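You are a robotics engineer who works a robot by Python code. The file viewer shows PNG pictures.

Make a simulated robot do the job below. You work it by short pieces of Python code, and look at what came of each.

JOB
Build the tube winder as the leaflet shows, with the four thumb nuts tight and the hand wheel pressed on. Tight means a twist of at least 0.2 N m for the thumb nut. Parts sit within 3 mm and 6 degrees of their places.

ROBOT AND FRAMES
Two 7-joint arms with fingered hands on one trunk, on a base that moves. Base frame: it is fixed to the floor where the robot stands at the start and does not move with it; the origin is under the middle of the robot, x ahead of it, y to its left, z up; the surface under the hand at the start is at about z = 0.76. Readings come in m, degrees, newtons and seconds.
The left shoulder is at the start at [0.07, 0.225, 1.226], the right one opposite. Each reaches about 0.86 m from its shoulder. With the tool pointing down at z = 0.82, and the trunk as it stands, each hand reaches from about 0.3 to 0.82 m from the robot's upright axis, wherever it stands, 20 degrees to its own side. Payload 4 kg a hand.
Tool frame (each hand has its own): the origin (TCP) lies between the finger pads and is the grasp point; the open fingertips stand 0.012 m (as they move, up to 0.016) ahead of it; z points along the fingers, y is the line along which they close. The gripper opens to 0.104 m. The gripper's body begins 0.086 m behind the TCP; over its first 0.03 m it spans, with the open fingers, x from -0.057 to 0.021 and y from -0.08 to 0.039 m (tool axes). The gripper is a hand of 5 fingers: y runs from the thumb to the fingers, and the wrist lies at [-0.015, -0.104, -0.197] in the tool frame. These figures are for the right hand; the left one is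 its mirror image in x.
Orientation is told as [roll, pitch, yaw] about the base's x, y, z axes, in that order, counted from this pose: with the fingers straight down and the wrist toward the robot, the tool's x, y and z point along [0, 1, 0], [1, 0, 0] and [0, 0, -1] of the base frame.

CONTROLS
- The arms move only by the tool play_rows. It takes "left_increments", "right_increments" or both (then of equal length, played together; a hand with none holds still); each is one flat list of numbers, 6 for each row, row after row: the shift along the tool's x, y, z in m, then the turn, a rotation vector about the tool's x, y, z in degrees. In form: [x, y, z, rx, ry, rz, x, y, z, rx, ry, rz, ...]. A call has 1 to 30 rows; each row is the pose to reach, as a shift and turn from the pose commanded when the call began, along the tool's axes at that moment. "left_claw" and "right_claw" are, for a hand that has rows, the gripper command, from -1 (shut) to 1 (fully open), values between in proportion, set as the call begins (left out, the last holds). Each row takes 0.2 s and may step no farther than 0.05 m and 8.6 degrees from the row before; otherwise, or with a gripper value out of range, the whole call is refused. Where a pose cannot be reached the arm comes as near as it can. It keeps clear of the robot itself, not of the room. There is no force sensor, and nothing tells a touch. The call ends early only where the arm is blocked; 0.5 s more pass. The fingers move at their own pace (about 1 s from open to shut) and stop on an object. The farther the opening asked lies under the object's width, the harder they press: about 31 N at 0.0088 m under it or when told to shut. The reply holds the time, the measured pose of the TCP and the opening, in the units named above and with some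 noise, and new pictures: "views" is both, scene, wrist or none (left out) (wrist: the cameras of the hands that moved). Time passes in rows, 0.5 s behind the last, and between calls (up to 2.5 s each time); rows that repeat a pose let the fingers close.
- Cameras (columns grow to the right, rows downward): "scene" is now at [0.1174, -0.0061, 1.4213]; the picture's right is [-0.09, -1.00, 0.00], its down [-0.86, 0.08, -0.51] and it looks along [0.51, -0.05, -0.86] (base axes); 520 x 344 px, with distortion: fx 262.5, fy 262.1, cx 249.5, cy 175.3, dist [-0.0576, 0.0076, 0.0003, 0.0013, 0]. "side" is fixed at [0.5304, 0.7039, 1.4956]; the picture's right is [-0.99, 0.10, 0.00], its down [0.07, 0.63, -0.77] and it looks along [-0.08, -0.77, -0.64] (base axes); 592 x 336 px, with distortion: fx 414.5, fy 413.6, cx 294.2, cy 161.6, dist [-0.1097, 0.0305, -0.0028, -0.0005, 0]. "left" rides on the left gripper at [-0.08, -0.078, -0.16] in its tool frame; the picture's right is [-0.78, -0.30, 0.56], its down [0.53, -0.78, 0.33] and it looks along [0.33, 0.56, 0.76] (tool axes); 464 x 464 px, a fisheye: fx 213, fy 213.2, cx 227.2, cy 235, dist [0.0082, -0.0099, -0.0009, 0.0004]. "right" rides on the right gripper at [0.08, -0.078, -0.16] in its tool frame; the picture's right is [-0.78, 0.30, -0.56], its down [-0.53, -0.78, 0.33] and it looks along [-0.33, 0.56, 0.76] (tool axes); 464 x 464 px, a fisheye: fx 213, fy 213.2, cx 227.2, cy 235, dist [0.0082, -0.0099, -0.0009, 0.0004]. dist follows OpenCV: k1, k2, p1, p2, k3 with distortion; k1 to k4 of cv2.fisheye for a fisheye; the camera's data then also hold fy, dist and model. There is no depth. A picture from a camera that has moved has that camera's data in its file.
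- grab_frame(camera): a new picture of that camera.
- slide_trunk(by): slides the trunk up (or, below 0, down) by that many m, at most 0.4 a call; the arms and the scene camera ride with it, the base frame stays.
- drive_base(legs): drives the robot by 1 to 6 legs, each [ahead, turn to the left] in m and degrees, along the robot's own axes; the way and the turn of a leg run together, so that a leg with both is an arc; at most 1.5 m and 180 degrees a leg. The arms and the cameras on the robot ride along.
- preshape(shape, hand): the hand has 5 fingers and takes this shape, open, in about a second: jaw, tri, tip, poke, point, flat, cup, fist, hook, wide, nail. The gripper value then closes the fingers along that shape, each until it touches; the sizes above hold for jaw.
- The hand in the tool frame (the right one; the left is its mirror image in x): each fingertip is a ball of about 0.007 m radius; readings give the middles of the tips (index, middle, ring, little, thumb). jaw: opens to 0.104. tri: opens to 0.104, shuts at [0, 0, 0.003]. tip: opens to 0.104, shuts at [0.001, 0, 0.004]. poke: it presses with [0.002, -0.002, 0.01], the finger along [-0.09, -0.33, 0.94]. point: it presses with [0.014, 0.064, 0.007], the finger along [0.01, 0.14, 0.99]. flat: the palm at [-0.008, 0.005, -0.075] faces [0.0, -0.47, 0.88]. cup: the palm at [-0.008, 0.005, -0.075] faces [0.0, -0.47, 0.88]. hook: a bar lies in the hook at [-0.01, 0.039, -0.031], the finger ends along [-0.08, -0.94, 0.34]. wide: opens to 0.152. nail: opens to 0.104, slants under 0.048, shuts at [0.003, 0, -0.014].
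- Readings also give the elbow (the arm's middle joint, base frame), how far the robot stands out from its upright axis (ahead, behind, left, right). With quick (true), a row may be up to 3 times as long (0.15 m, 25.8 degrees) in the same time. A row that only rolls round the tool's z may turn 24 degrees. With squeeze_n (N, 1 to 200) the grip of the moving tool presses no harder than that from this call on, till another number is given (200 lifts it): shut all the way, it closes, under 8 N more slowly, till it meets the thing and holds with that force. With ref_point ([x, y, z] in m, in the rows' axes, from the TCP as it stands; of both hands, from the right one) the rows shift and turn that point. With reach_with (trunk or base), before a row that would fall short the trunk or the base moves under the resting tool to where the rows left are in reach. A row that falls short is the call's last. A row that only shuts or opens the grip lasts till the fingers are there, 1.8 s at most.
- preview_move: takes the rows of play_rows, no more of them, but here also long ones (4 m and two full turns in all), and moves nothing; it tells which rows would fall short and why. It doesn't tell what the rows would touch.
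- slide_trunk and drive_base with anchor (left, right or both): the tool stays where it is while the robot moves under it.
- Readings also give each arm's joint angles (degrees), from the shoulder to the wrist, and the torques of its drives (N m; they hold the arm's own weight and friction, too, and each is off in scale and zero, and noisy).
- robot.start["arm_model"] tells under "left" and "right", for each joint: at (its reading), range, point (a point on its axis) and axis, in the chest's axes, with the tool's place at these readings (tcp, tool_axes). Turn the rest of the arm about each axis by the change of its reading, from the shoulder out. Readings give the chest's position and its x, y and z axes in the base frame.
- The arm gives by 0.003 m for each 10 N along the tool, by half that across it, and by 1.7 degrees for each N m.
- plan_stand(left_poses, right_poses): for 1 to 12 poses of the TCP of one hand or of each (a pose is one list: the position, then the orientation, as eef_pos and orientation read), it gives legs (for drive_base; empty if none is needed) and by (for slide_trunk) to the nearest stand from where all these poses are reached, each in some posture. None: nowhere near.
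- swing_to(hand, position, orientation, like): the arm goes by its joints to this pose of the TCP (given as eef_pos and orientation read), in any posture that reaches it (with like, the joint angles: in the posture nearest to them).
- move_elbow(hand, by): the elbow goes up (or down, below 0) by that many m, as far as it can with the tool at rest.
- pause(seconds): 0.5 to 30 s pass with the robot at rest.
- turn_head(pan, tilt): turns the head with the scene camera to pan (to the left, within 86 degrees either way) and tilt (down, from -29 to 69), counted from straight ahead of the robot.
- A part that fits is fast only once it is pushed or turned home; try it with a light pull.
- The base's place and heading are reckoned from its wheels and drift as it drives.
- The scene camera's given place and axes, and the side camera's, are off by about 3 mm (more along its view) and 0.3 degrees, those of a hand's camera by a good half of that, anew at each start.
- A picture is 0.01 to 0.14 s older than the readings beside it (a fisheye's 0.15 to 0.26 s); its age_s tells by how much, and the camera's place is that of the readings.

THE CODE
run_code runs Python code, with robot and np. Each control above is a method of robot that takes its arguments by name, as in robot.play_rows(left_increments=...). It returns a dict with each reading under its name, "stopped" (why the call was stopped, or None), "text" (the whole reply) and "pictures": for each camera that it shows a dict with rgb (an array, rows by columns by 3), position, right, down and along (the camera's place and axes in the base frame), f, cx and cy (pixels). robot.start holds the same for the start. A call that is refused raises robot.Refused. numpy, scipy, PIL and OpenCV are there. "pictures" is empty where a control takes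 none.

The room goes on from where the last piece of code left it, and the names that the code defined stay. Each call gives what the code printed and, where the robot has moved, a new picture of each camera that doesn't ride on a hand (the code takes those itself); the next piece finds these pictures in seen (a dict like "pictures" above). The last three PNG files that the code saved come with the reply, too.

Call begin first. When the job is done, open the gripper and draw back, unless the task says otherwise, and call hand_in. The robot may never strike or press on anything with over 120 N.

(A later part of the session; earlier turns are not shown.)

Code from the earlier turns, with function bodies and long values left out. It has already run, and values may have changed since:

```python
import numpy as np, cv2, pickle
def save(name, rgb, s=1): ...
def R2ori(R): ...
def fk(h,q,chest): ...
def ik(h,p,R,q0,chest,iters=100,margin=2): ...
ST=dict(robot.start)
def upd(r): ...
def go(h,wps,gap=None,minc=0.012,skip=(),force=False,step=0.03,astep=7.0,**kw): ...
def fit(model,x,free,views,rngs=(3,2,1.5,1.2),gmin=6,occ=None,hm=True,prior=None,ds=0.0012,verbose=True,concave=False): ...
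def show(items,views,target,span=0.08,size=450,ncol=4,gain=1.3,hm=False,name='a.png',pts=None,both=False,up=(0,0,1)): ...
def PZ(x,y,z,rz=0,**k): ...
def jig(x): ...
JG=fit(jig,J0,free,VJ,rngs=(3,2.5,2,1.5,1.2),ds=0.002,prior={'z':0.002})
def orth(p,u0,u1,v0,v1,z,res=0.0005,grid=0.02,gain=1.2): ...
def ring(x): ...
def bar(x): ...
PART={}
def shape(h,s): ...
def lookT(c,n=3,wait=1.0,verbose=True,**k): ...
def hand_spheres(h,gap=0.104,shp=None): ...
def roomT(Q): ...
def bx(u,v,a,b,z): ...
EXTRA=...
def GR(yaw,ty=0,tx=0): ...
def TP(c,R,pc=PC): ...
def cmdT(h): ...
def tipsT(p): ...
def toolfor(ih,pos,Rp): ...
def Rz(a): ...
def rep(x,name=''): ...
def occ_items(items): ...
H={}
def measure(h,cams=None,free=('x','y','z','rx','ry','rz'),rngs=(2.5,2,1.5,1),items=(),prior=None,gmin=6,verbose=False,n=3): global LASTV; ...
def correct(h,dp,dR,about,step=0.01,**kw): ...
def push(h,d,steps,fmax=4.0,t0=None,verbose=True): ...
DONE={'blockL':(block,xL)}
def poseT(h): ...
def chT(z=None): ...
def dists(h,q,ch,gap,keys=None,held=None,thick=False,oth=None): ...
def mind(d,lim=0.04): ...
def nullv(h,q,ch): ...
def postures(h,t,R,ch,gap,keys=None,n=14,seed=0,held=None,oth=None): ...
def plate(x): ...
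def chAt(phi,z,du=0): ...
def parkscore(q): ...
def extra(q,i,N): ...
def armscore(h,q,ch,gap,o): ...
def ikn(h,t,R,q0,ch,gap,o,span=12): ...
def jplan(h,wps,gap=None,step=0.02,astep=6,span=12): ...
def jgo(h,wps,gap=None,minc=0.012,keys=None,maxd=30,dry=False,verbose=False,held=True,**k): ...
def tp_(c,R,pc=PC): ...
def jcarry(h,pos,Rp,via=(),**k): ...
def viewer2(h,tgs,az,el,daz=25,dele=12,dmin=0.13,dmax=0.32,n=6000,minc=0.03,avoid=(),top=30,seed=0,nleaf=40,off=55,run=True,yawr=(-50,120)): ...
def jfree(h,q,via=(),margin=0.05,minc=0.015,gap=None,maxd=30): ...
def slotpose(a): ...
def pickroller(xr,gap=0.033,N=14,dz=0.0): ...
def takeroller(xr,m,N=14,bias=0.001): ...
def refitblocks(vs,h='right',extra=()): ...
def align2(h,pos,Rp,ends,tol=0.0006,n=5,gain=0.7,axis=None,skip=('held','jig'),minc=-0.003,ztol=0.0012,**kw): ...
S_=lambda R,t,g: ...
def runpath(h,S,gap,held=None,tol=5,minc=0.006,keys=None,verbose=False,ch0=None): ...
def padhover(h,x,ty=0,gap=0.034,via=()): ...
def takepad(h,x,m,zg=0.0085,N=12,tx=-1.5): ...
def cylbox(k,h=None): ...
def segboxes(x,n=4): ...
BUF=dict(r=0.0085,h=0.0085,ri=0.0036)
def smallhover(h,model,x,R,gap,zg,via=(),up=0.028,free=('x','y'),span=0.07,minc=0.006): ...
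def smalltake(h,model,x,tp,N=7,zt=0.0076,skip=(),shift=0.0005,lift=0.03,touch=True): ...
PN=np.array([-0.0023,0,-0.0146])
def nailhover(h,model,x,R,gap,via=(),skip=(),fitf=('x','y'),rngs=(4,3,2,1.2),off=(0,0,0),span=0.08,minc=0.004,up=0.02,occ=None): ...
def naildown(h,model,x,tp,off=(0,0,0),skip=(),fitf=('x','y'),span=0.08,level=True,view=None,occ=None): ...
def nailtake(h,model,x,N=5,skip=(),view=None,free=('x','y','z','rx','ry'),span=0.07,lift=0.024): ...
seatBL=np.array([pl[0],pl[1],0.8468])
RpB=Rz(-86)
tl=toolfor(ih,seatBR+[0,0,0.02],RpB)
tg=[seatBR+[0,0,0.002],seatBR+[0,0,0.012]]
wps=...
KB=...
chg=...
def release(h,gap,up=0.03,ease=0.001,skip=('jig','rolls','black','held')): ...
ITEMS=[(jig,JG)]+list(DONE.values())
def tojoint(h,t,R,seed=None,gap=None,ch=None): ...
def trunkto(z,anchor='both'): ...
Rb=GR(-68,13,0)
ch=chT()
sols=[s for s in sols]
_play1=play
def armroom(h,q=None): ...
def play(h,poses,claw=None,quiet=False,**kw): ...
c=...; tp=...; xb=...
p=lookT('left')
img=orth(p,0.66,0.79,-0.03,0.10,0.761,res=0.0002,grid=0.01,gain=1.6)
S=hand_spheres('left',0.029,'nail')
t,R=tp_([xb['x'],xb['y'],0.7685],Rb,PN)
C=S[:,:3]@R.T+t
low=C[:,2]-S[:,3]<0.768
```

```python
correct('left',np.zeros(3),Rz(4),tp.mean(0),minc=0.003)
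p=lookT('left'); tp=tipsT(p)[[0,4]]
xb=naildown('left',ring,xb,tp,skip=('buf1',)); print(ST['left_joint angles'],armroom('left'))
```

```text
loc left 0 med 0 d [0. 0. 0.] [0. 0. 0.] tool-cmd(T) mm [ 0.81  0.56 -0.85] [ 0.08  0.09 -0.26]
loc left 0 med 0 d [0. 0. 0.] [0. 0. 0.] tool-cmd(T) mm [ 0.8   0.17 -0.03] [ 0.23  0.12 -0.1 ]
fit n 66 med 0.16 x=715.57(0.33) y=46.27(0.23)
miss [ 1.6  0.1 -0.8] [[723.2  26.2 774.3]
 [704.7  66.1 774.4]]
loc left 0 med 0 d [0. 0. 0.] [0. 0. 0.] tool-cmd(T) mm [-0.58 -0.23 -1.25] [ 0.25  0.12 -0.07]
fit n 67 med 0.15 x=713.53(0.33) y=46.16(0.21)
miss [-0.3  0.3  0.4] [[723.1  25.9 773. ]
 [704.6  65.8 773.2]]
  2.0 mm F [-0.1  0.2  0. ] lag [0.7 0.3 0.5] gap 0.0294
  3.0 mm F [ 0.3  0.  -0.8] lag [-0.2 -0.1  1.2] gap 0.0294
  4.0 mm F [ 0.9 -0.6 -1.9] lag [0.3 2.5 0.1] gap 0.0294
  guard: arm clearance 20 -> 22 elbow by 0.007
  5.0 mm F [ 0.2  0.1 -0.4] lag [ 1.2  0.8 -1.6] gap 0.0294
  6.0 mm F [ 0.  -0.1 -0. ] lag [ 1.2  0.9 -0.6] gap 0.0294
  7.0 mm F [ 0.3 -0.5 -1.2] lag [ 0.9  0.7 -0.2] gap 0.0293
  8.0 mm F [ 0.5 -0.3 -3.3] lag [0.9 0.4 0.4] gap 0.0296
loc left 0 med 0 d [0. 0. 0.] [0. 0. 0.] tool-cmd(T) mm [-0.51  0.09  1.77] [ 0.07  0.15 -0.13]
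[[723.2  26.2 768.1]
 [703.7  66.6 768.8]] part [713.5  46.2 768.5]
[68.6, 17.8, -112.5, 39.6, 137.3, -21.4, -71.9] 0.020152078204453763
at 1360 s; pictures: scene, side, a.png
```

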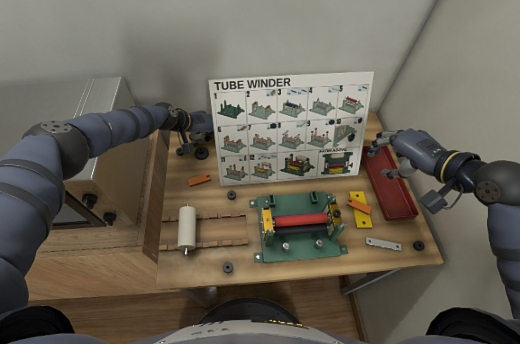

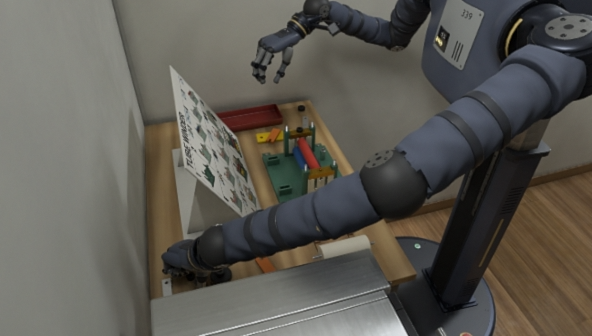

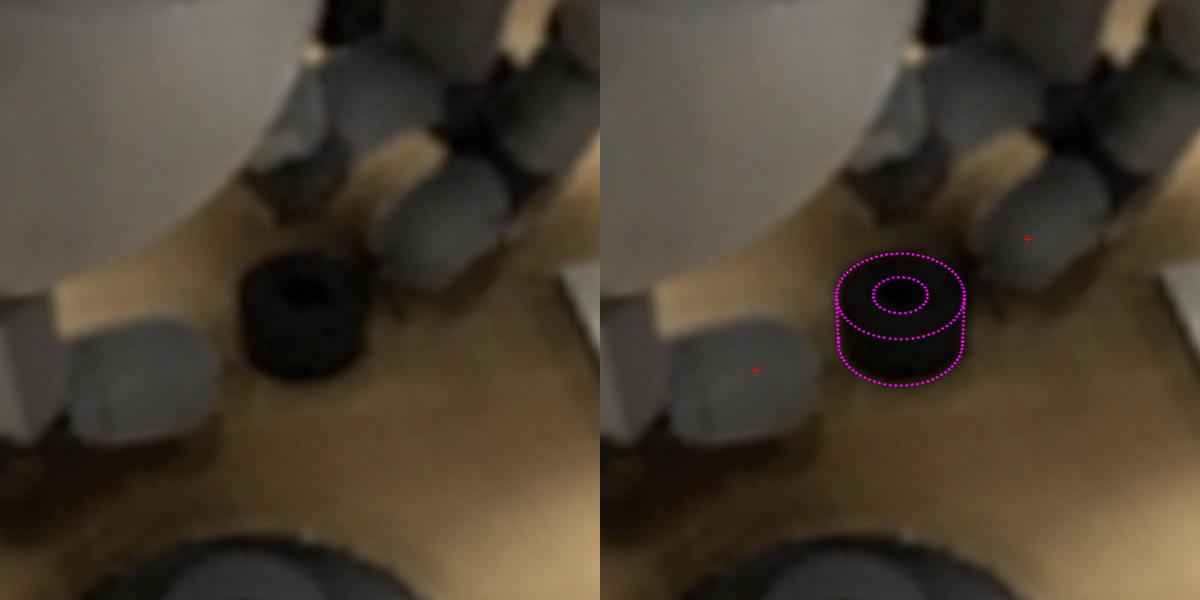

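```python
y,vs=nailtake('left',ring,xb,skip=('buf1',),lift=0.032); EXTRA.pop('buf1'); print(ST['left_joint angles'],armroom('left'))
```

```text
left pos [0.7027 0.1676 0.754 ] ori [ 12.9  -1.6 -54.6] err mm [-0.9  0.6  0.8] deg [ 0.2  0.2 -0.2] gap 0.0146 q [68.6, 17.8, -112.6, 39.5, 137.2, -21.4, -71.7] elb [0.3644, 0.302, 1.1177] t 1362.0
loc left 5 med 0.067 d [ 0.13 -0.36  0.63] [-0.01  0.01 -0.02] tool-cmd(T) mm [ 1.23  0.66 -1.12] [ 0.16  0.1  -0.06]
gap 0.0115
[74.0, 20.6, -116.9, 47.0, 134.6, -19.9, -64.5] 0.029354304989688884
at 1364 s; pictures: scene, side, a.png
```

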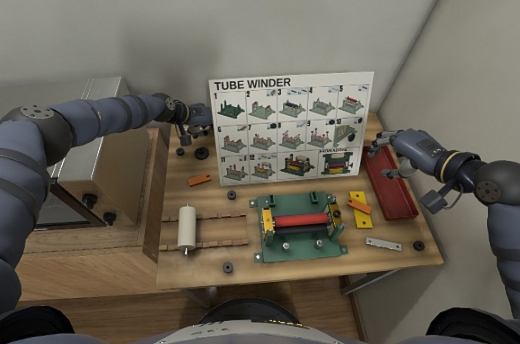

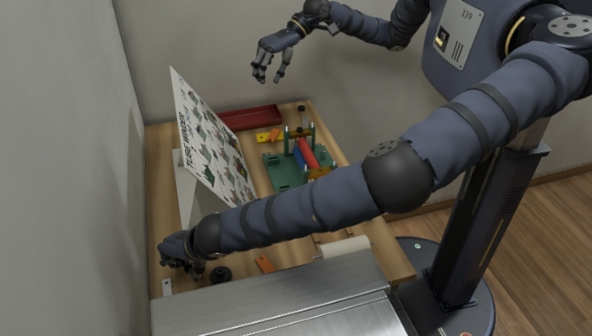

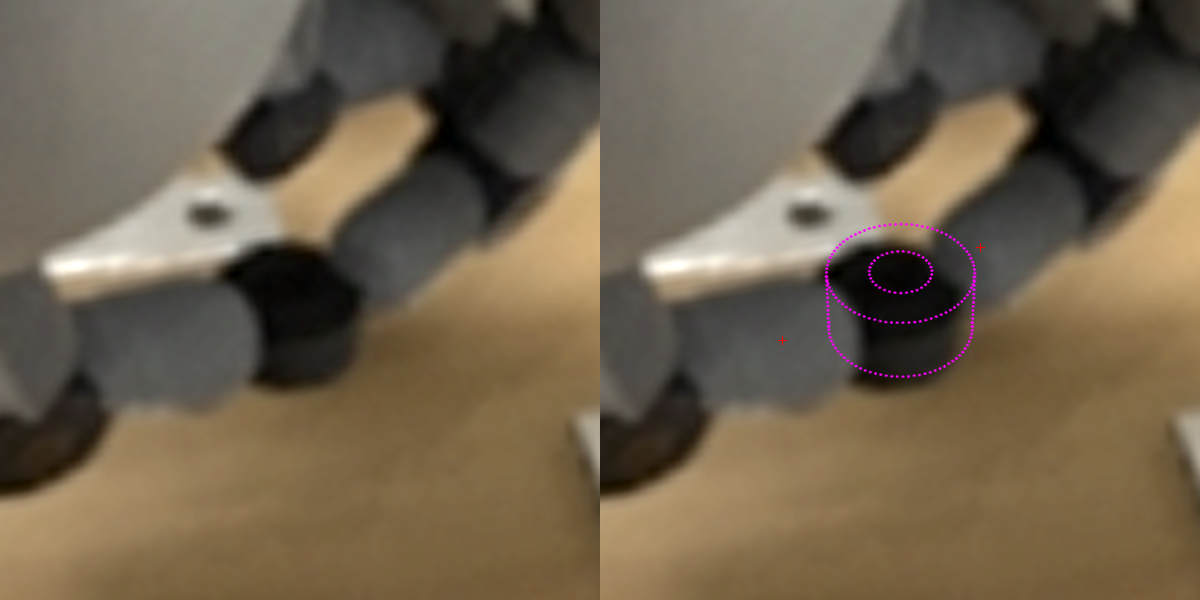

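```python
m_,x_,ih=H['left']; H['left']=(m_,x_,(ih[0]+[0,-0.0015,0.001],ih[1])); ih=H['left'][2]
jgo('left',[tp_([0.68,0.075,0.86],GR(-64,13,0),PN),tp_([0.60,0.09,0.89],GR(-58,13,0),PN),tp_([0.52,0.07,0.91],GR(-58,13,0),PN)],minc=0.008,step=0.03,astep=8)
trunkto(1.35)
Rnow=cmdT('left')[1]@ih[1]; yawp=R2ori(cmdT('left')[1])[2]; RpB=Rz(-92-yawp+np.degrees(np.arctan2(Rnow[1,0],Rnow[0,0])))
tl=toolfor(ih,seatBL,RpB); print(np.round(R2ori(tl[1]),1))
wps=[toolfor(ih,[0.42,-0.06,0.925],RpB),toolfor(ih,seatBL+[0,0.0,0.06],RpB),toolfor(ih,seatBL+[0,0,0.02],RpB)]
jgo('left',wps,step=0.03,astep=8,minc=0.008)
tg=[seatBL+[0,0,0.002],seatBL+[0,0,0.012]]
q=viewer2('right',tg,-135,18,daz=15,dele=10,avoid=[toolfor(ih,seatBL,RpB)])
KB=dict(items=ITEMS,rngs=(3,2,1.2),free=('x','y','z','rx','ry'),prior={'x':0.002,'y':0.002,'z':0.001,'rx':4,'ry':4},verbose=False)
y,vs,chg=measure('left',**KB); rep(y); print(chg)
show([(ring,y),DONE['padL']],vs,seatBL+[0,0,0.015],0.07,600,2,gain=1.8,both=True)
```

```text
path clearance mm {'back': (38, 0), 'table': (30, 0), 'oven': (29, 0), 'leaf': (26, 4), 'wheel': (33, 0)}
  end q [  90.   51. -120.  116.   40.  -35.   36.] elbow [0.348 0.405 1.234] ik 0.0001
Traceback (most recent call last):
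  File "code252", line 2, in <module>
    jgo('left',[tp_([0.68,0.075,0.86],GR(-64,13,0),PN),tp_([0.60,0.09,0.89],GR(-58,13,0),PN),tp_([0.52,0.07,0.91],GR(-58,13,0),PN)],minc=0.008,step=0.03,astep=8)
    ~~~^^^^^^^^^^^^^^^^^^^^^^^^^^^^^^^^^^^^^^^^^^^^^^^^^^^^^^^^^^^^^^^^^^^^^^^^^^^^^^^^^^^^^^^^^^^^^^^^^^^^^^^^^^^^^^^^^^^^^^^^^^^^^^^^^^^^^^^^^^^^^^^^^^^^^^^^^^
  File "code161", line 33, in jgo
    runpath(h,S[1:],gap,held=hd,keys=keys,minc=min(minc,c)-0.004,ch0=ch,verbose=verbose)
    ~~~~~~~^^^^^^^^^^^^^^^^^^^^^^^^^^^^^^^^^^^^^^^^^^^^^^^^^^^^^^^^^^^^^^^^^^^^^^^^^^^^^
  File "code199", line 11, in runpath
    p,R=W(*t),RT@Rt; t0=ST['time']; r=upd(robot.swing_to(hand=h,position=[float(a) for a in p],orientation=[float(a) for a in R2ori(R)],like=[float(a) for a in q])); CMD[h]=(p,R)
                                          ~~~~~~~~~~~~~~^^^^^^^^^^^^^^^^^^^^^^^^^^^^^^^^^^^^^^^^^^^^^^^^^^^^^^^^^^^^^^^^^^^^^^^^^^^^^^^^^^^^^^^^^^^^^^^^^^^^^^^^^^^
Refused: it found no way there; nothing moved
at 1367 s; pictures: scene, side
```

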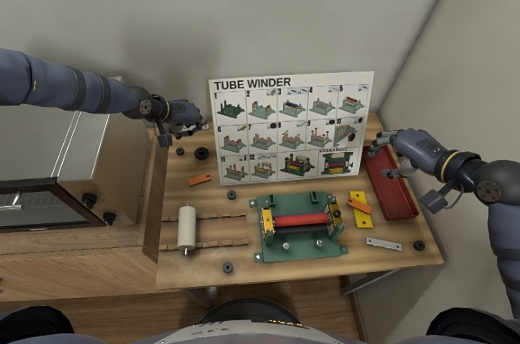

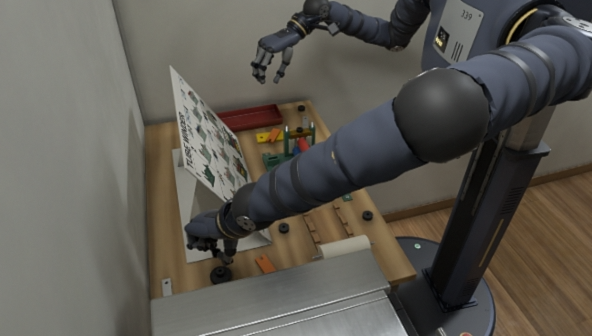

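```python
print(poseT('left'),ST['left_joint angles'],ST['left_finger_gap'],mind(dists('left',np.array(ST['left_joint angles']),chT(),0.012)))
go('left',[TP([0.60,0.09,0.89],GR(-58,13,0),PN)],minc=0.015,step=0.02)
go('left',[TP([0.52,0.07,0.91],GR(-58,13,0),PN)],minc=0.015,step=0.02)
trunkto(1.35)
```

```text
(array([0.658, 0.083, 0.856]), array([ 13.,   0., -62.])) [98.6, 28.6, -143.3, 80.9, 119.6, -5.2, -30.4] 0.0116 {'leaf': 26}
left pos [0.5822 0.1923 0.8742] ori [ 13.    0.  -48.5] err mm [-0.8  0.2 -2.1] deg [-0.  -0.  -0.1] gap 0.0116 q [94.4, 43.4, -127.8, 97.9, 56.5, -20.4, 22.9] elb [0.3105, 0.4309, 1.2492] t 1368.2
  near: {'leaf': 0.03}
left pos [0.5076 0.1594 0.8964] ori [ 13.    0.  -48.5] err mm [0.2 0.3 0.1] deg [-0.   0.  -0.1] gap 0.0116 q [90.4, 50.9, -119.5, 116.5, 40.6, -35.0, 35.5] elb [0.2806, 0.4573, 1.2335] t 1369.7
left pos [0.5081 0.1603 0.8958] ori [ 12.9   0.  -48.5] err mm [ 0.7  1.2 -0.5] deg [-0.1  0.1 -0.1] gap 0.0116 q [73.0, 45.9, -116.6, 104.0, 23.1, -29.1, 43.4] elb [0.2877, 0.4367, 1.2685] t 1371.8
right pos [ 0.4946 -0.282   0.9735] ori [ -0.2 -20.1  29.5] err mm [-0.1  0.5  0.2] deg [-0.1 -0.2 -0.1] gap 0.034 q [-19.8, 34.2, 8.4, 120.3, 52.3, -44.7, -20.2] elb [0.0565, -0.4476, 1.0861] t 1371.8
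chest [0.0265, -0.0346, 1.3475] [-0.845, 0.095]
left [  73.   46. -117.  104.   23.  -29.   43.] {}
right [-20.  34.   8. 120.  52. -45. -20.] {}
at 1372 s; pictures: scene, side
```

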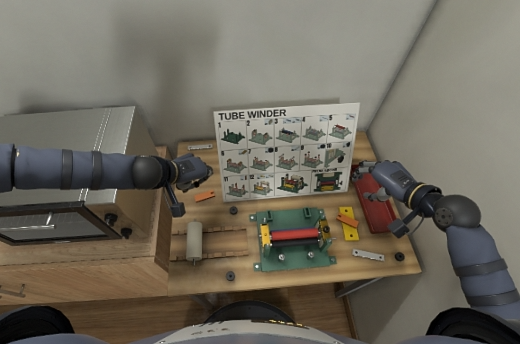

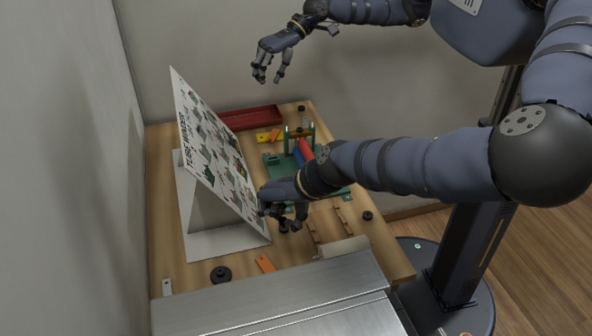

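```python
ih=H['left'][2]
def Rfor(h,yaw):
    "part orientation, level, for a tool yaw"
    ih=H[h][2]; Rn=cmdT(h)[1]@ih[1]; return Rz(yaw-R2ori(cmdT(h)[1])[2]+np.degrees(np.arctan2(Rn[1,0],Rn[0,0])))
RpB=Rfor('left',-92); tl=toolfor(ih,seatBL,RpB); print(np.round(R2ori(tl[1]),1))
wps=[toolfor(ih,[0.42,-0.06,0.925],RpB),toolfor(ih,seatBL+[0,0.0,0.06],RpB),toolfor(ih,seatBL+[0,0,0.02],RpB)]
jgo('left',wps,step=0.03,astep=8,minc=0.008)
tg=[seatBL+[0,0,0.002],seatBL+[0,0,0.012]]
q=viewer2('right',tg,-135,18,daz=15,dele=10,avoid=[toolfor(ih,seatBL,RpB)])
KB=dict(items=ITEMS,rngs=(3,2,1.2),free=('x','y','z','rx','ry'),prior={'x':0.002,'y':0.002,'z':0.001,'rx':4,'ry':4},verbose=False)
y,vs,chg=measure('left',**KB); rep(y); print(chg)
show([(ring,y),DONE['padL']],vs,seatBL+[0,0,0.015],0.07,600,2,gain=1.8,both=True)
```

```text
[ 12.8  -1.6 -92. ]
path clearance mm {'jig': (20, 10), 'black': (29, 10)}
  end q [  67.   21. -120.  103.   19.  -29.   34.] elbow [0.399 0.259 1.214] ik 0.0
left at [ 0.383 -0.115  0.861] [ 12.8  -1.6 -92. ] q [65.7, 21.4, -119.5, 103.0, 19.4, -28.8, 32.1] chest 1.3505 {'jig': 21, 'black': 29}
viewer d 0.133 az -125 el 22 at [ 0.5   -0.236  0.864] [-36. -27.  49.] [ -7.  28. -29.  97. -30.  -6.  18.]
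path clearance mm {'jig': (27, 16)}
right at [ 0.5   -0.236  0.864] [-36.3 -27.4  49.2] q [-7.7, 27.6, -28.1, 97.0, -26.3, -6.1, 14.6] chest 1.3498 {'jig': 26}
 at [ 378.54 -112.55  866.28] rpy [  0.51   0.72 -28.04]
0.0007530155055842047
at 1379 s; pictures: scene, side, a.png
```

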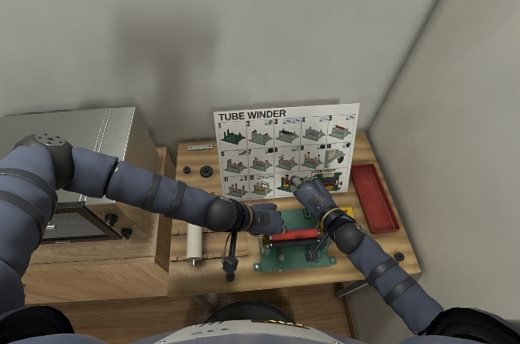

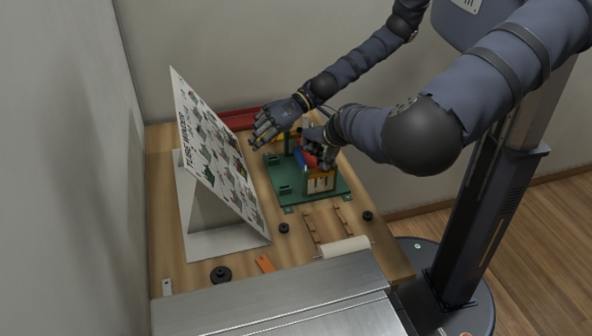

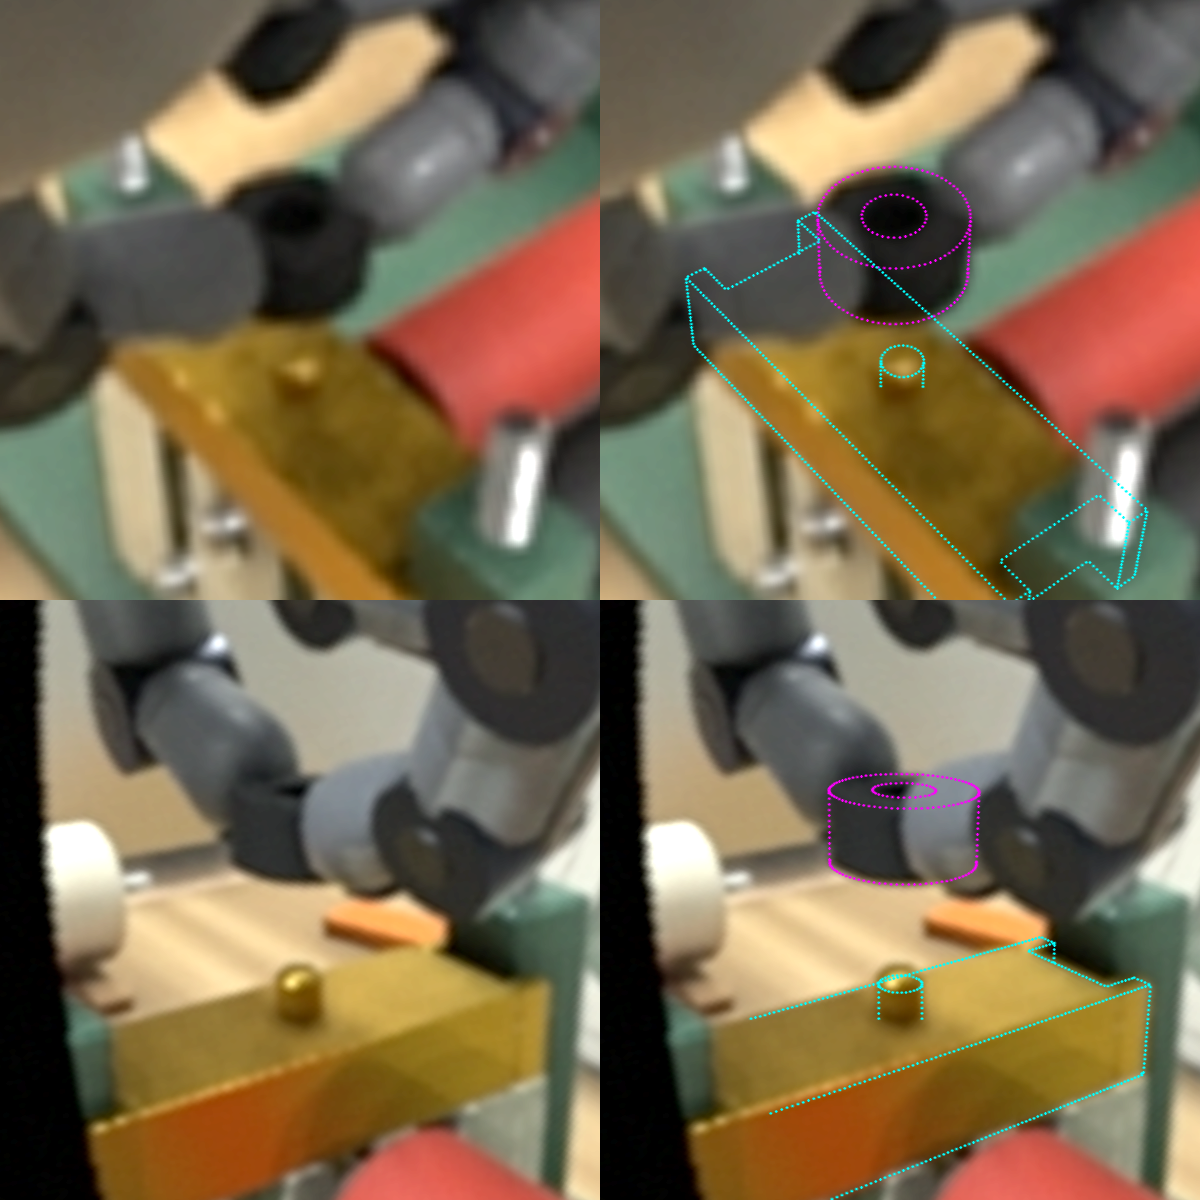

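```python
seatBL=np.array([0.3779,-0.1128,0.8468])
ok,y,vs=align2('left',seatBL+[0,0,0.008],RpB,[[0,0,0]],tol=0.0005,axis=2,**KB)
if ok:
    print(push('left',[0,0,-1],[0.002,0.0015,0.0015,0.001,0.001,0.001,0.001,0.001],fmax=2.2))
    y,vs,chg=measure('left',**KB); rep(y); print(chg)
show([(ring,y),DONE['padL']],vs,seatBL+[0,0,0.008],0.07,600,2,gain=1.8,both=True)
```

```text
need mm [ -0.62  -0.27 -11.44] deg [-0.93 -1.3   0.  ] ends [[-0.6, -0.3, -11.4]] in-hand 0.08 [29, 92]
  need mm [ 0.3   1.03 -0.4 ] deg [ 0.11 -1.48  0.  ] ends [[0.3, 1.0, -0.4]] in-hand 0.42 [26, 91]
  need mm [-0.35  0.09 -0.23] deg [-0.2  -0.22  0.  ] ends [[-0.4, 0.1, -0.2]] in-hand 0.59 [27, 91]
  2.0 mm F [ 0.3 -1.1 -1.3] lag [ 1.4 -1.4 -0.3] gap 0.0116
  3.5 mm F [-0.1  0.9  1.4] lag [-0.3 -0.9  0.4] gap 0.0116
  5.0 mm F [ 0.5 -0.7 -0.5] lag [ 0.7 -0.1  1. ] gap 0.0116
  6.0 mm F [ 0.2 -0.2 -0.3] lag [ 0.9  0.5 -0.4] gap 0.0116
  7.0 mm F [ 0.2 -0.2  0. ] lag [-1.3 -0.  -0. ] gap 0.0117
  8.0 mm F [ 0.  -0.4 -0.8] lag [-1.3 -0.   1. ] gap 0.0117
  9.0 mm F [-0.1 -0.3 -3.8] lag [-1.4 -0.2  1.6] gap 0.0118
(False, 0.009000000000000001)
 at [ 377.27 -113.14  847.07] rpy [ -1.07  -1.04 -28.07]
0.0006739231267053709
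at 1394 s; pictures: scene, side, a.png
```

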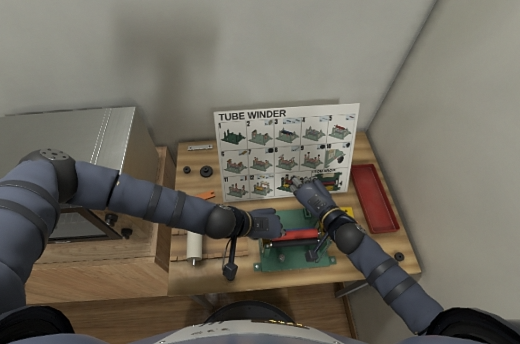

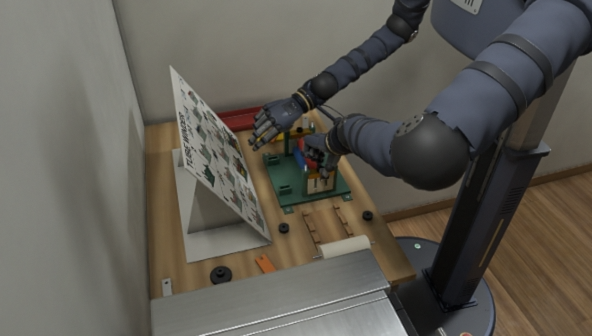

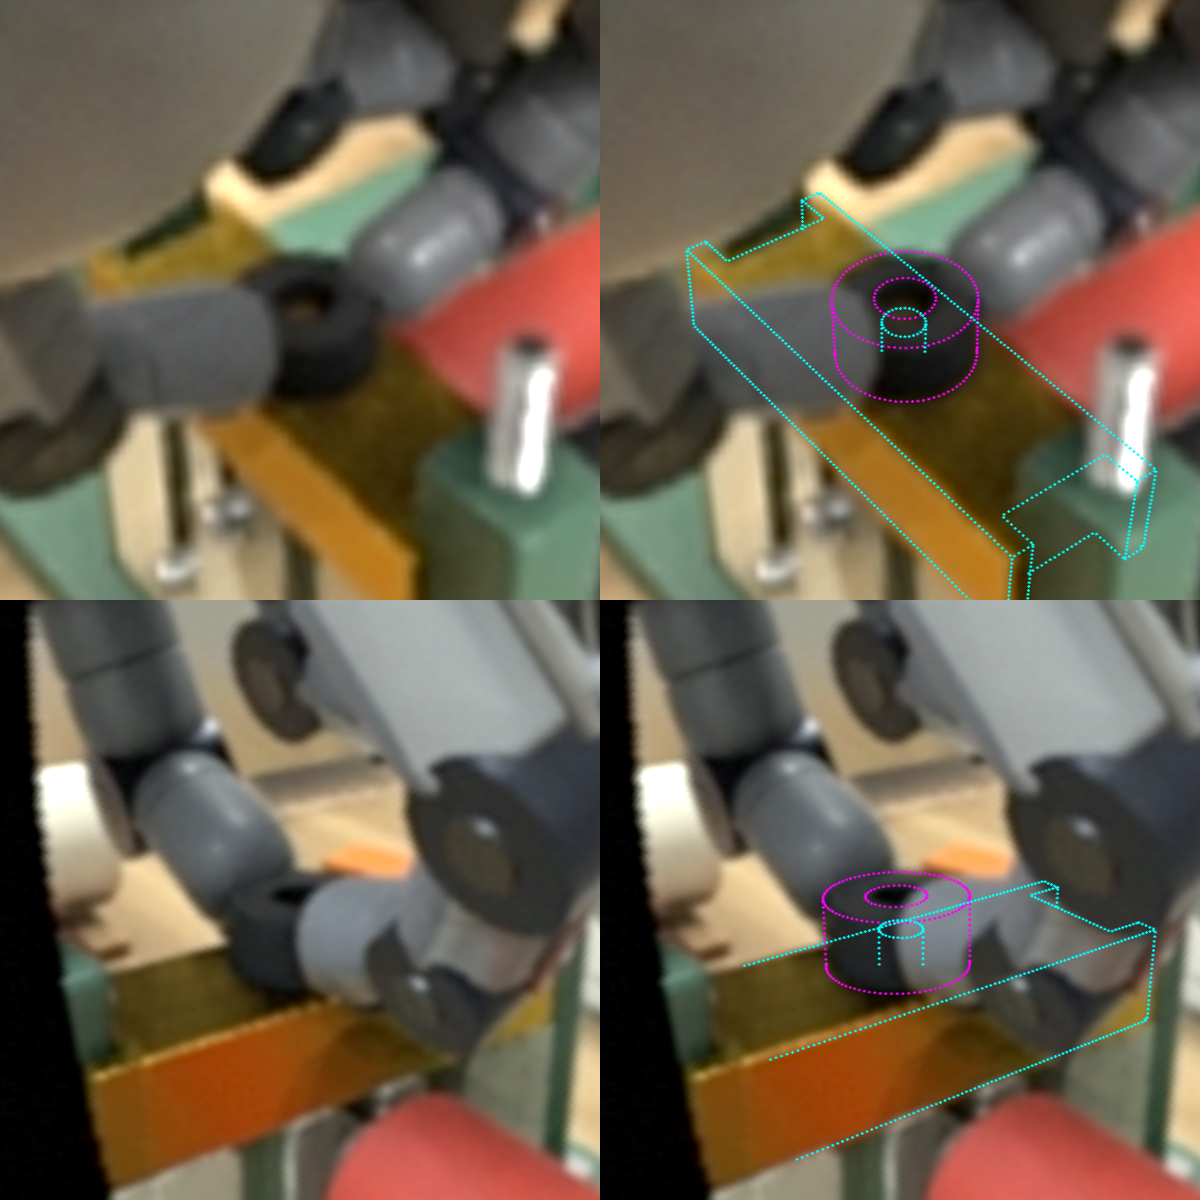

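```python
release('left',0.027,0.04)
vs=[lookT('left'),lookT('right')]
y=PZ(*seatBL,**BUF); y=fit(ring,y,['x','y','z'],vs,rngs=(3,2,1.2),occ=occ_items(ITEMS))
DONE['bufL']=(ring,dict(y)); ITEMS=[(jig,JG)]+list(DONE.values()); EXTRA['jig'].append(bx(y['x'],y['y'],0.0085,0.0085,0.8555))
show([(ring,y),(jig,JG)],vs,seatBL+[0,0,0.008],0.11,600,2,gain=1.6,both=True)
print({k:round(float(v),4) for k,v in JG.items() if k!='R0'})
for k,h,yaws,zs in [('bar1','left',(0,),(1.24,1.2)),('bar2','right',(-18,),(1.35,))]:
    x=PART[k][1]; c=np.array([x['x'],x['y'],0.7685]); S=hand_spheres(h,0.031,'nail'); sg=1 if h=='left' else -1
    for ty in (0,13):
      for du in ((0,-0.02,-0.035,-0.05) if k=='bar1' else (0,)):
        for yaw in yaws:
            t,R=tp_(c+[du,0,0],GR(yaw,sg*ty,0),PN*[sg,1,1]); d={kk:v-S[:,3] for kk,v in roomT(S[:,:3]@R.T+t).items() if kk not in (k,'table')}
            print(k,ty,du,yaw,mind(d,0.03),[round(ik(h,t,R,[30,5,-15,60,10,-50,0],chT(z),margin=6)[1],4) for z in zs])
```

```text
loc left 26 med 0.029 d [ 0.66  0.14 -0.54] [-0.07  0.    0.05] tool-cmd(T) mm [ 1.07  0.13 -0.18] [-0.01  0.12 -0.14]
loc right 95 med 0.066 d [ 0.19 -0.65  0.5 ] [-0.04  0.04  0.02] tool-cmd(T) mm [0.68 1.3  0.15] [-0.09  0.04  0.17]
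fit n 186 med 0.24 x=377.93(0.14) y=-113.28(0.15) z=846.85(0.11)
{'x': 0.378, 'y': -0.1969, 'z': 0.7614, 'rx': 0.0, 'ry': 0.0, 'rz': 0.139, 'u0': -0.0817, 'u1': 0.1039, 'hv': 0.0996, 'zp': 0.0094, 'pv': 0.0838, 'pu': 0.0359, 'su': 0.036, 'wu': 0.0075, 'wv': 0.0064, 'zt': 0.0934, 'sr': 0.0023, 'zs': 0.1109, 'sw': 0.007, 'zl': 0.0239, 'kv': 0.0598, 'ku': 0.0819, 'ka': 0.0163, 'kb': 0.0084, 'kc': 0.0125, 'kd': 0.004, 'zk': 0.0299, 'nu': -0.054, 'nv': 0.0418, 'nr': 0.0078, 'zn': 0.0412, 'nr2': 0.0027, 'zn2': 0.0491, 't0': -0.0659, 't1': 0.0877, 'tw': 0.0125, 'tv': 0.1221, 'ztab': 0.0009}
bar1 0 0 0 {'back': -26, 'leaf': 28} [np.float64(0.0), np.float64(0.0)]
bar1 0 -0.02 0 {'back': -6, 'leaf': 11, 'wheel': 19} [np.float64(0.0), np.float64(0.0)]
bar1 0 -0.035 0 {'back': 9, 'leaf': -2, 'nut3': 25, 'wheel': 5} [np.float64(0.0), np.float64(0.0)]
bar1 0 -0.05 0 {'back': 24, 'leaf': -15, 'nut3': 24, 'wheel': -2} [np.float64(0.0001), np.float64(0.0)]
bar1 13 0 0 {'back': -26, 'leaf': 21, 'gus': 30} [np.float64(0.0001), np.float64(0.0)]
bar1 13 -0.02 0 {'back': -6, 'leaf': 17, 'gus': 29, 'wheel': 19} [np.float64(0.0), np.float64(0.0002)]
bar1 13 -0.035 0 {'back': 9, 'leaf': 9, 'gus': 29, 'nut3': 25, 'wheel': 5} [np.float64(0.0), np.float64(0.0001)]
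bar1 13 -0.05 0 {'back': 24, 'leaf': -4, 'gus': 29, 'nut3': 24, 'wheel': -3} [np.float64(0.0001), np.float64(0.0001)]
bar2 0 0 -18 {'tray': 21, 'plate': 11} [np.float64(0.0)]
bar2 13 0 -18 {'tray': 21, 'plate': 10} [np.float64(0.0)]
at 1400 s; pictures: scene, side, a.png
```

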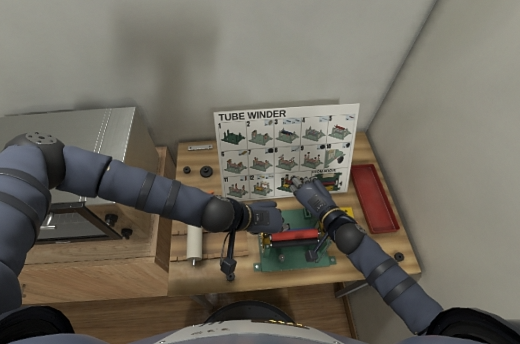

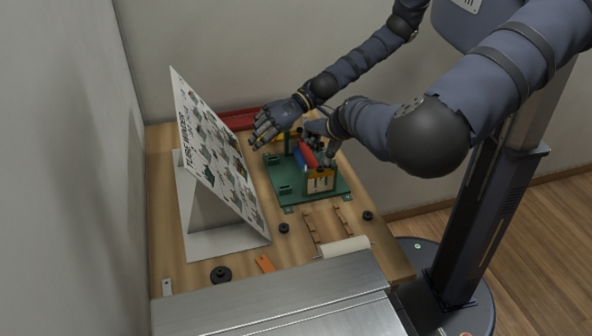

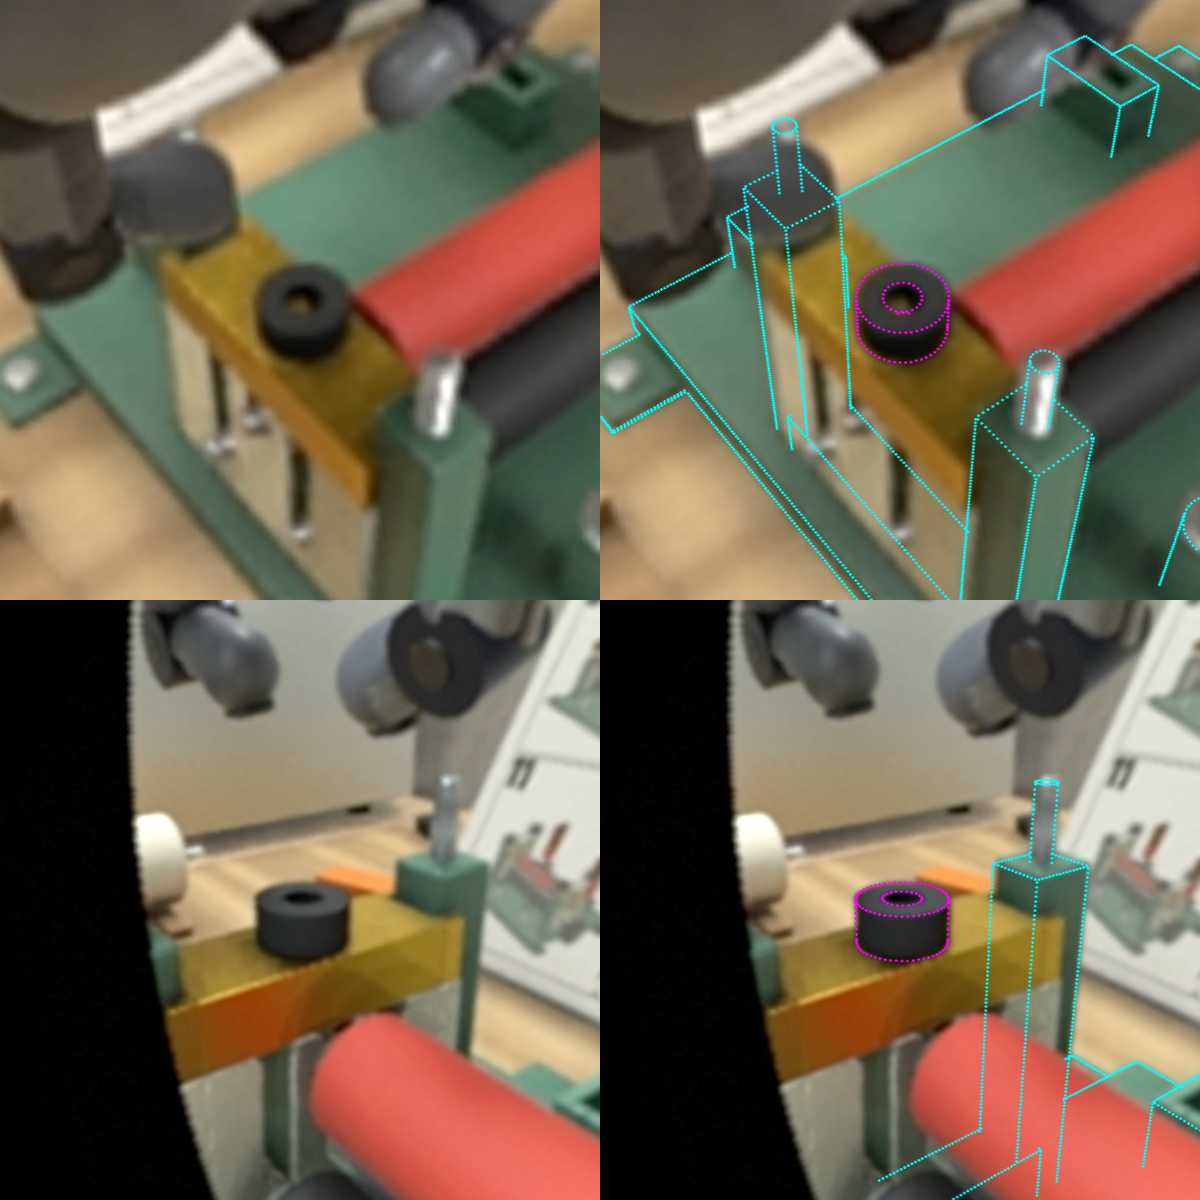

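```python
t,R=cmdT('left'); jgo('left',[(t+[0,0,0.03],R),tp_([0.42,0.05,0.95],GR(-60,5,0),PN)],minc=0.01)
x=dict(PART['bar2'][1]); Rb=GR(x['rz']-90,-8,0); PNR=PN*[-1,1,1]; c=np.array([x['x'],x['y'],0.7685])
t,R=tp_(c+[0,0,0.10],Rb,PNR)
ch=chT(); sols=postures('right',*tp_(c,Rb,PNR),ch,0.031,n=4); sols.sort(key=lambda s:s[1][2])
for s in sols[::8]: print(np.round(s[1]),{k:round(v[-14:].min()*1000) for k,v in s[2].items() if v[-14:].min()<0.07},round(s[2]['self'].min()*1000))
```

```text
path clearance mm {'jig': (34, 0)}
  end q [  71.   53. -114.  123.   24.  -36.   44.] elbow [0.327 0.415 1.274] ik 0.0
left at [0.423 0.052 0.936] [  5.  -0. -60.] q [69.3, 53.5, -111.9, 122.7, 26.0, -37.1, 41.7] chest 1.3505 {}
[  59.   50. -143.  100.  -12.  -61.  137.] {'rwall': -14} 200
[  42.   59. -117.  100.  -15.  -58.  121.] {'rwall': -36} 211
[ 20.  61. -87. 100. -16. -55. 107.] {'rwall': -38} 214
[ -2.  57. -58. 100. -17. -51.  92.] {'rwall': -23} 207
[-19.  47. -31. 100. -16. -47.  72.] {'rwall': 19} 183
[-27.  29.  -9. 100. -11. -42.  45.] {} 135
[-28.  13.   5. 100.  -5. -39.  19.] {} 83
[-24.  -4.  22. 100.   4. -39. -12.] {'self': 25} 25
[-15. -19.  38. 100.  11. -42. -39.] {'self': -20} -20
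at 1402 s; pictures: scene, side
```

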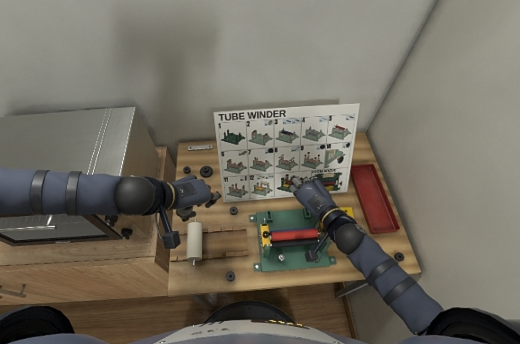

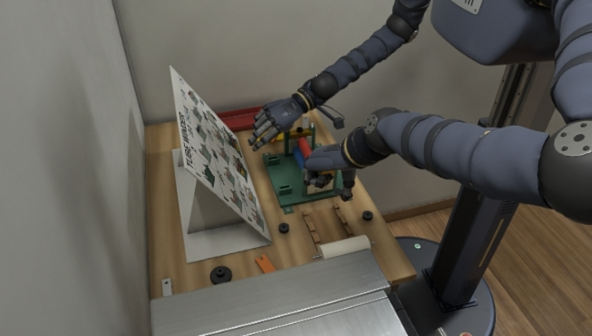

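```python
q=tojoint('right',t,R,seed=[-28,15,5,110,-5,-50,19]); jfree('right',q)
shape('right','nail')
BAR={k:float(x[k]) for k in ('a','b','h','d','ri')}; print(BAR)
x,tp,c=nailhover('right',bar,x,Rb,0.031,fitf=('x','y','rz'),span=0.13)
```

```text
right ik 0.0 [-32.  18.   8. 121.   1. -56.  19.] {}
path clearance mm {'jig': (27, 0)}
right at [ 0.315 -0.423  0.854] [ -8.   -0.  -17.8] q [-32.2, 17.7, 8.1, 120.7, 0.6, -56.0, 18.4] chest 1.3494 {}
{'a': 0.046016707009990644, 'b': 0.009646857395621097, 'h': 0.0055509529006888365, 'd': 0.036324742138511786, 'ri': 0.0031278116437185575}
path clearance mm {'table': (20, 3), 'tray': (27, 3), 'plate': (22, 3), 'bar2': (17, 3)}
  end q [-29.  14.   6. 105.  -4. -43.  19.] elbow [-0.076 -0.341  1.061] ik 0.0
right at [ 0.315 -0.423  0.774] [ -8.    0.  -17.8] q [-29.0, 14.1, 5.7, 105.0, -4.1, -42.9, 18.9] chest 1.3494 {'table': 20, 'tray': 27, 'plate': 22, 'bar2': 17}
loc right 27 med 0.032 d [1.01 0.57 0.72] [ 0.03 -0.02  0.04] tool-cmd(T) mm [1.42 0.98 0.09] [-0.13 -0.03  0.17]
[[ 340.  -425.3  788.3]
 [ 294.6 -411.4  789. ]]
fit n 176 med 0.26 x=316.97(0.18) y=-417.97(0.17) rz=71.81(0.35)
at 1410 s; pictures: scene, side, a.png
```

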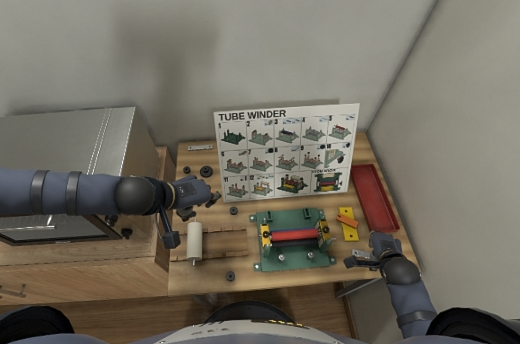

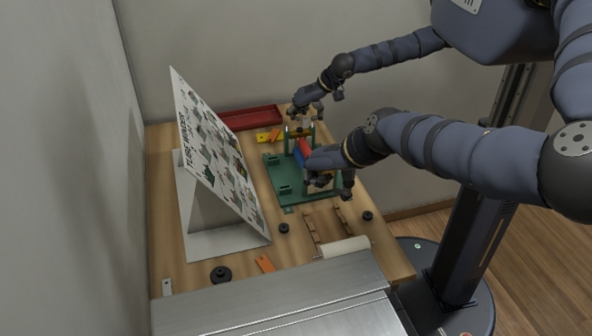

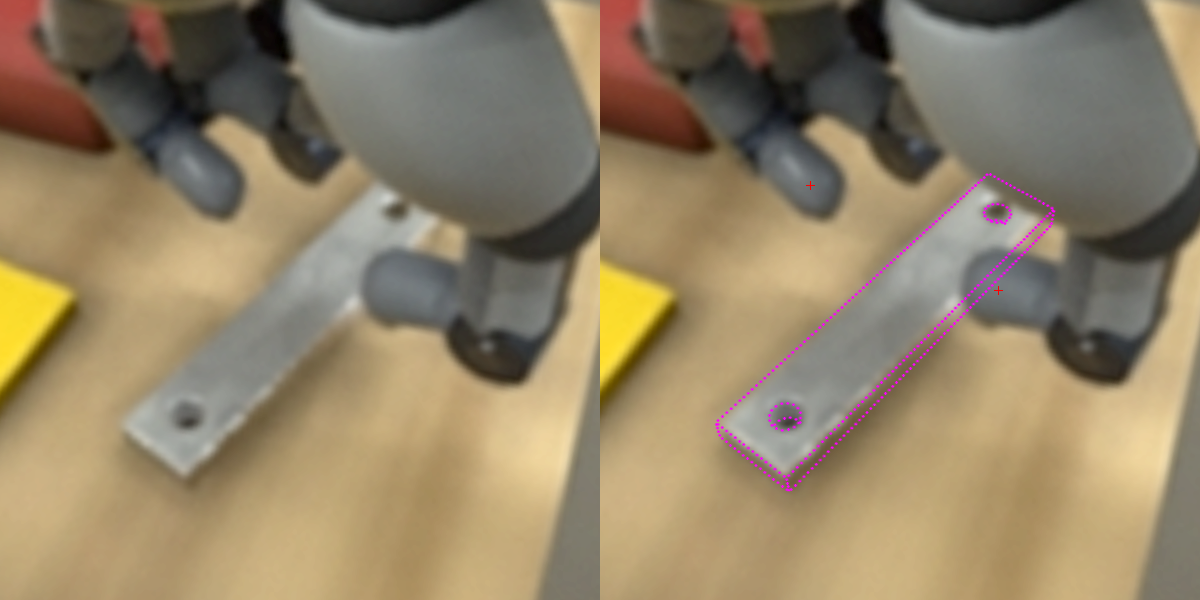

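```python
x=naildown('right',bar,x,tp,skip=('bar2',),fitf=('x','y','rz'),span=0.13)
y,vs=nailtake('right',bar,x,skip=('bar2',),span=0.13,lift=0.016); print(ST['right_joint angles'])
```

```text
loc right 23 med 0.039 d [ 1.   -0.11  0.98] [-0.04 -0.06  0.02] tool-cmd(T) mm [1.36 2.17 0.59] [ 0.08 -0.1   0.17]
fit n 162 med 0.27 x=317.25(0.20) y=-418.30(0.17) rz=72.24(0.41)
miss [ 0.4 -1.5 -0.5] [[ 339.6 -423.8  774. ]
 [ 294.2 -409.9  774. ]]
loc right 23 med 0.049 d [0.75 1.56 0.57] [ 0.06 -0.03  0.1 ] tool-cmd(T) mm [1.01 1.7  0.51] [ 0.06 -0.09  0.21]
fit n 162 med 0.26 x=317.24(0.21) y=-418.52(0.16) rz=72.25(0.42)
miss [ 0.4 -0.1 -0.4] [[ 339.6 -425.4  773.9]
 [ 294.1 -411.5  773.9]]
  2.0 mm F [-0.2 -0.   0.8] lag [ 0.5  0.3 -0.1] gap 0.0315
  3.0 mm F [ 0.4 -0.1 -0.3] lag [-0.3  0.2  0.2] gap 0.0315
  4.0 mm F [ 0.2  0.1 -0.1] lag [ 0.   1.5 -1.2] gap 0.0315
  5.0 mm F [-0.7  0.3  1.3] lag [0.  1.4 0.5] gap 0.0316
  6.0 mm F [-1.3 -0.3 -1.4] lag [-0.2  1.   1.7] gap 0.0311
  7.0 mm F [-0.1  0.1 -3.6] lag [0.1 0.8 2.4] gap 0.0309
loc right 22 med 0.043 d [1.8  0.48 0.72] [-0.03 -0.03  0.06] tool-cmd(T) mm [1.28 1.63 1.69] [ 0.03 -0.3   0.14]
[[ 339.5 -425.1  767.7]
 [ 294.4 -411.3  768.3]] part [ 317.2 -418.5  768.5]
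right pos [ 0.3831 -0.365   0.7534] ori [-7.9 -0.9 -8.1] err mm [-0.3  0.5  1.2] deg [ 0.1 -0.   0.1] gap 0.0142 q [-28.1, 13.3, 5.5, 100.1, -5.2, -37.8, 19.2] elb [-0.0121, -0.3431, 1.0568] t 1424.4
loc right 27 med 0.03 d [0.26 0.99 1.27] [-0.04 -0.11  0.09] tool-cmd(T) mm [0.2  1.01 0.52] [ 0.14 -0.06  0.26]
gap 0.0134
[-29.2, 13.9, 5.9, 103.6, -4.3, -40.3, 18.9]
at 1426 s; pictures: scene, side, a.png
```

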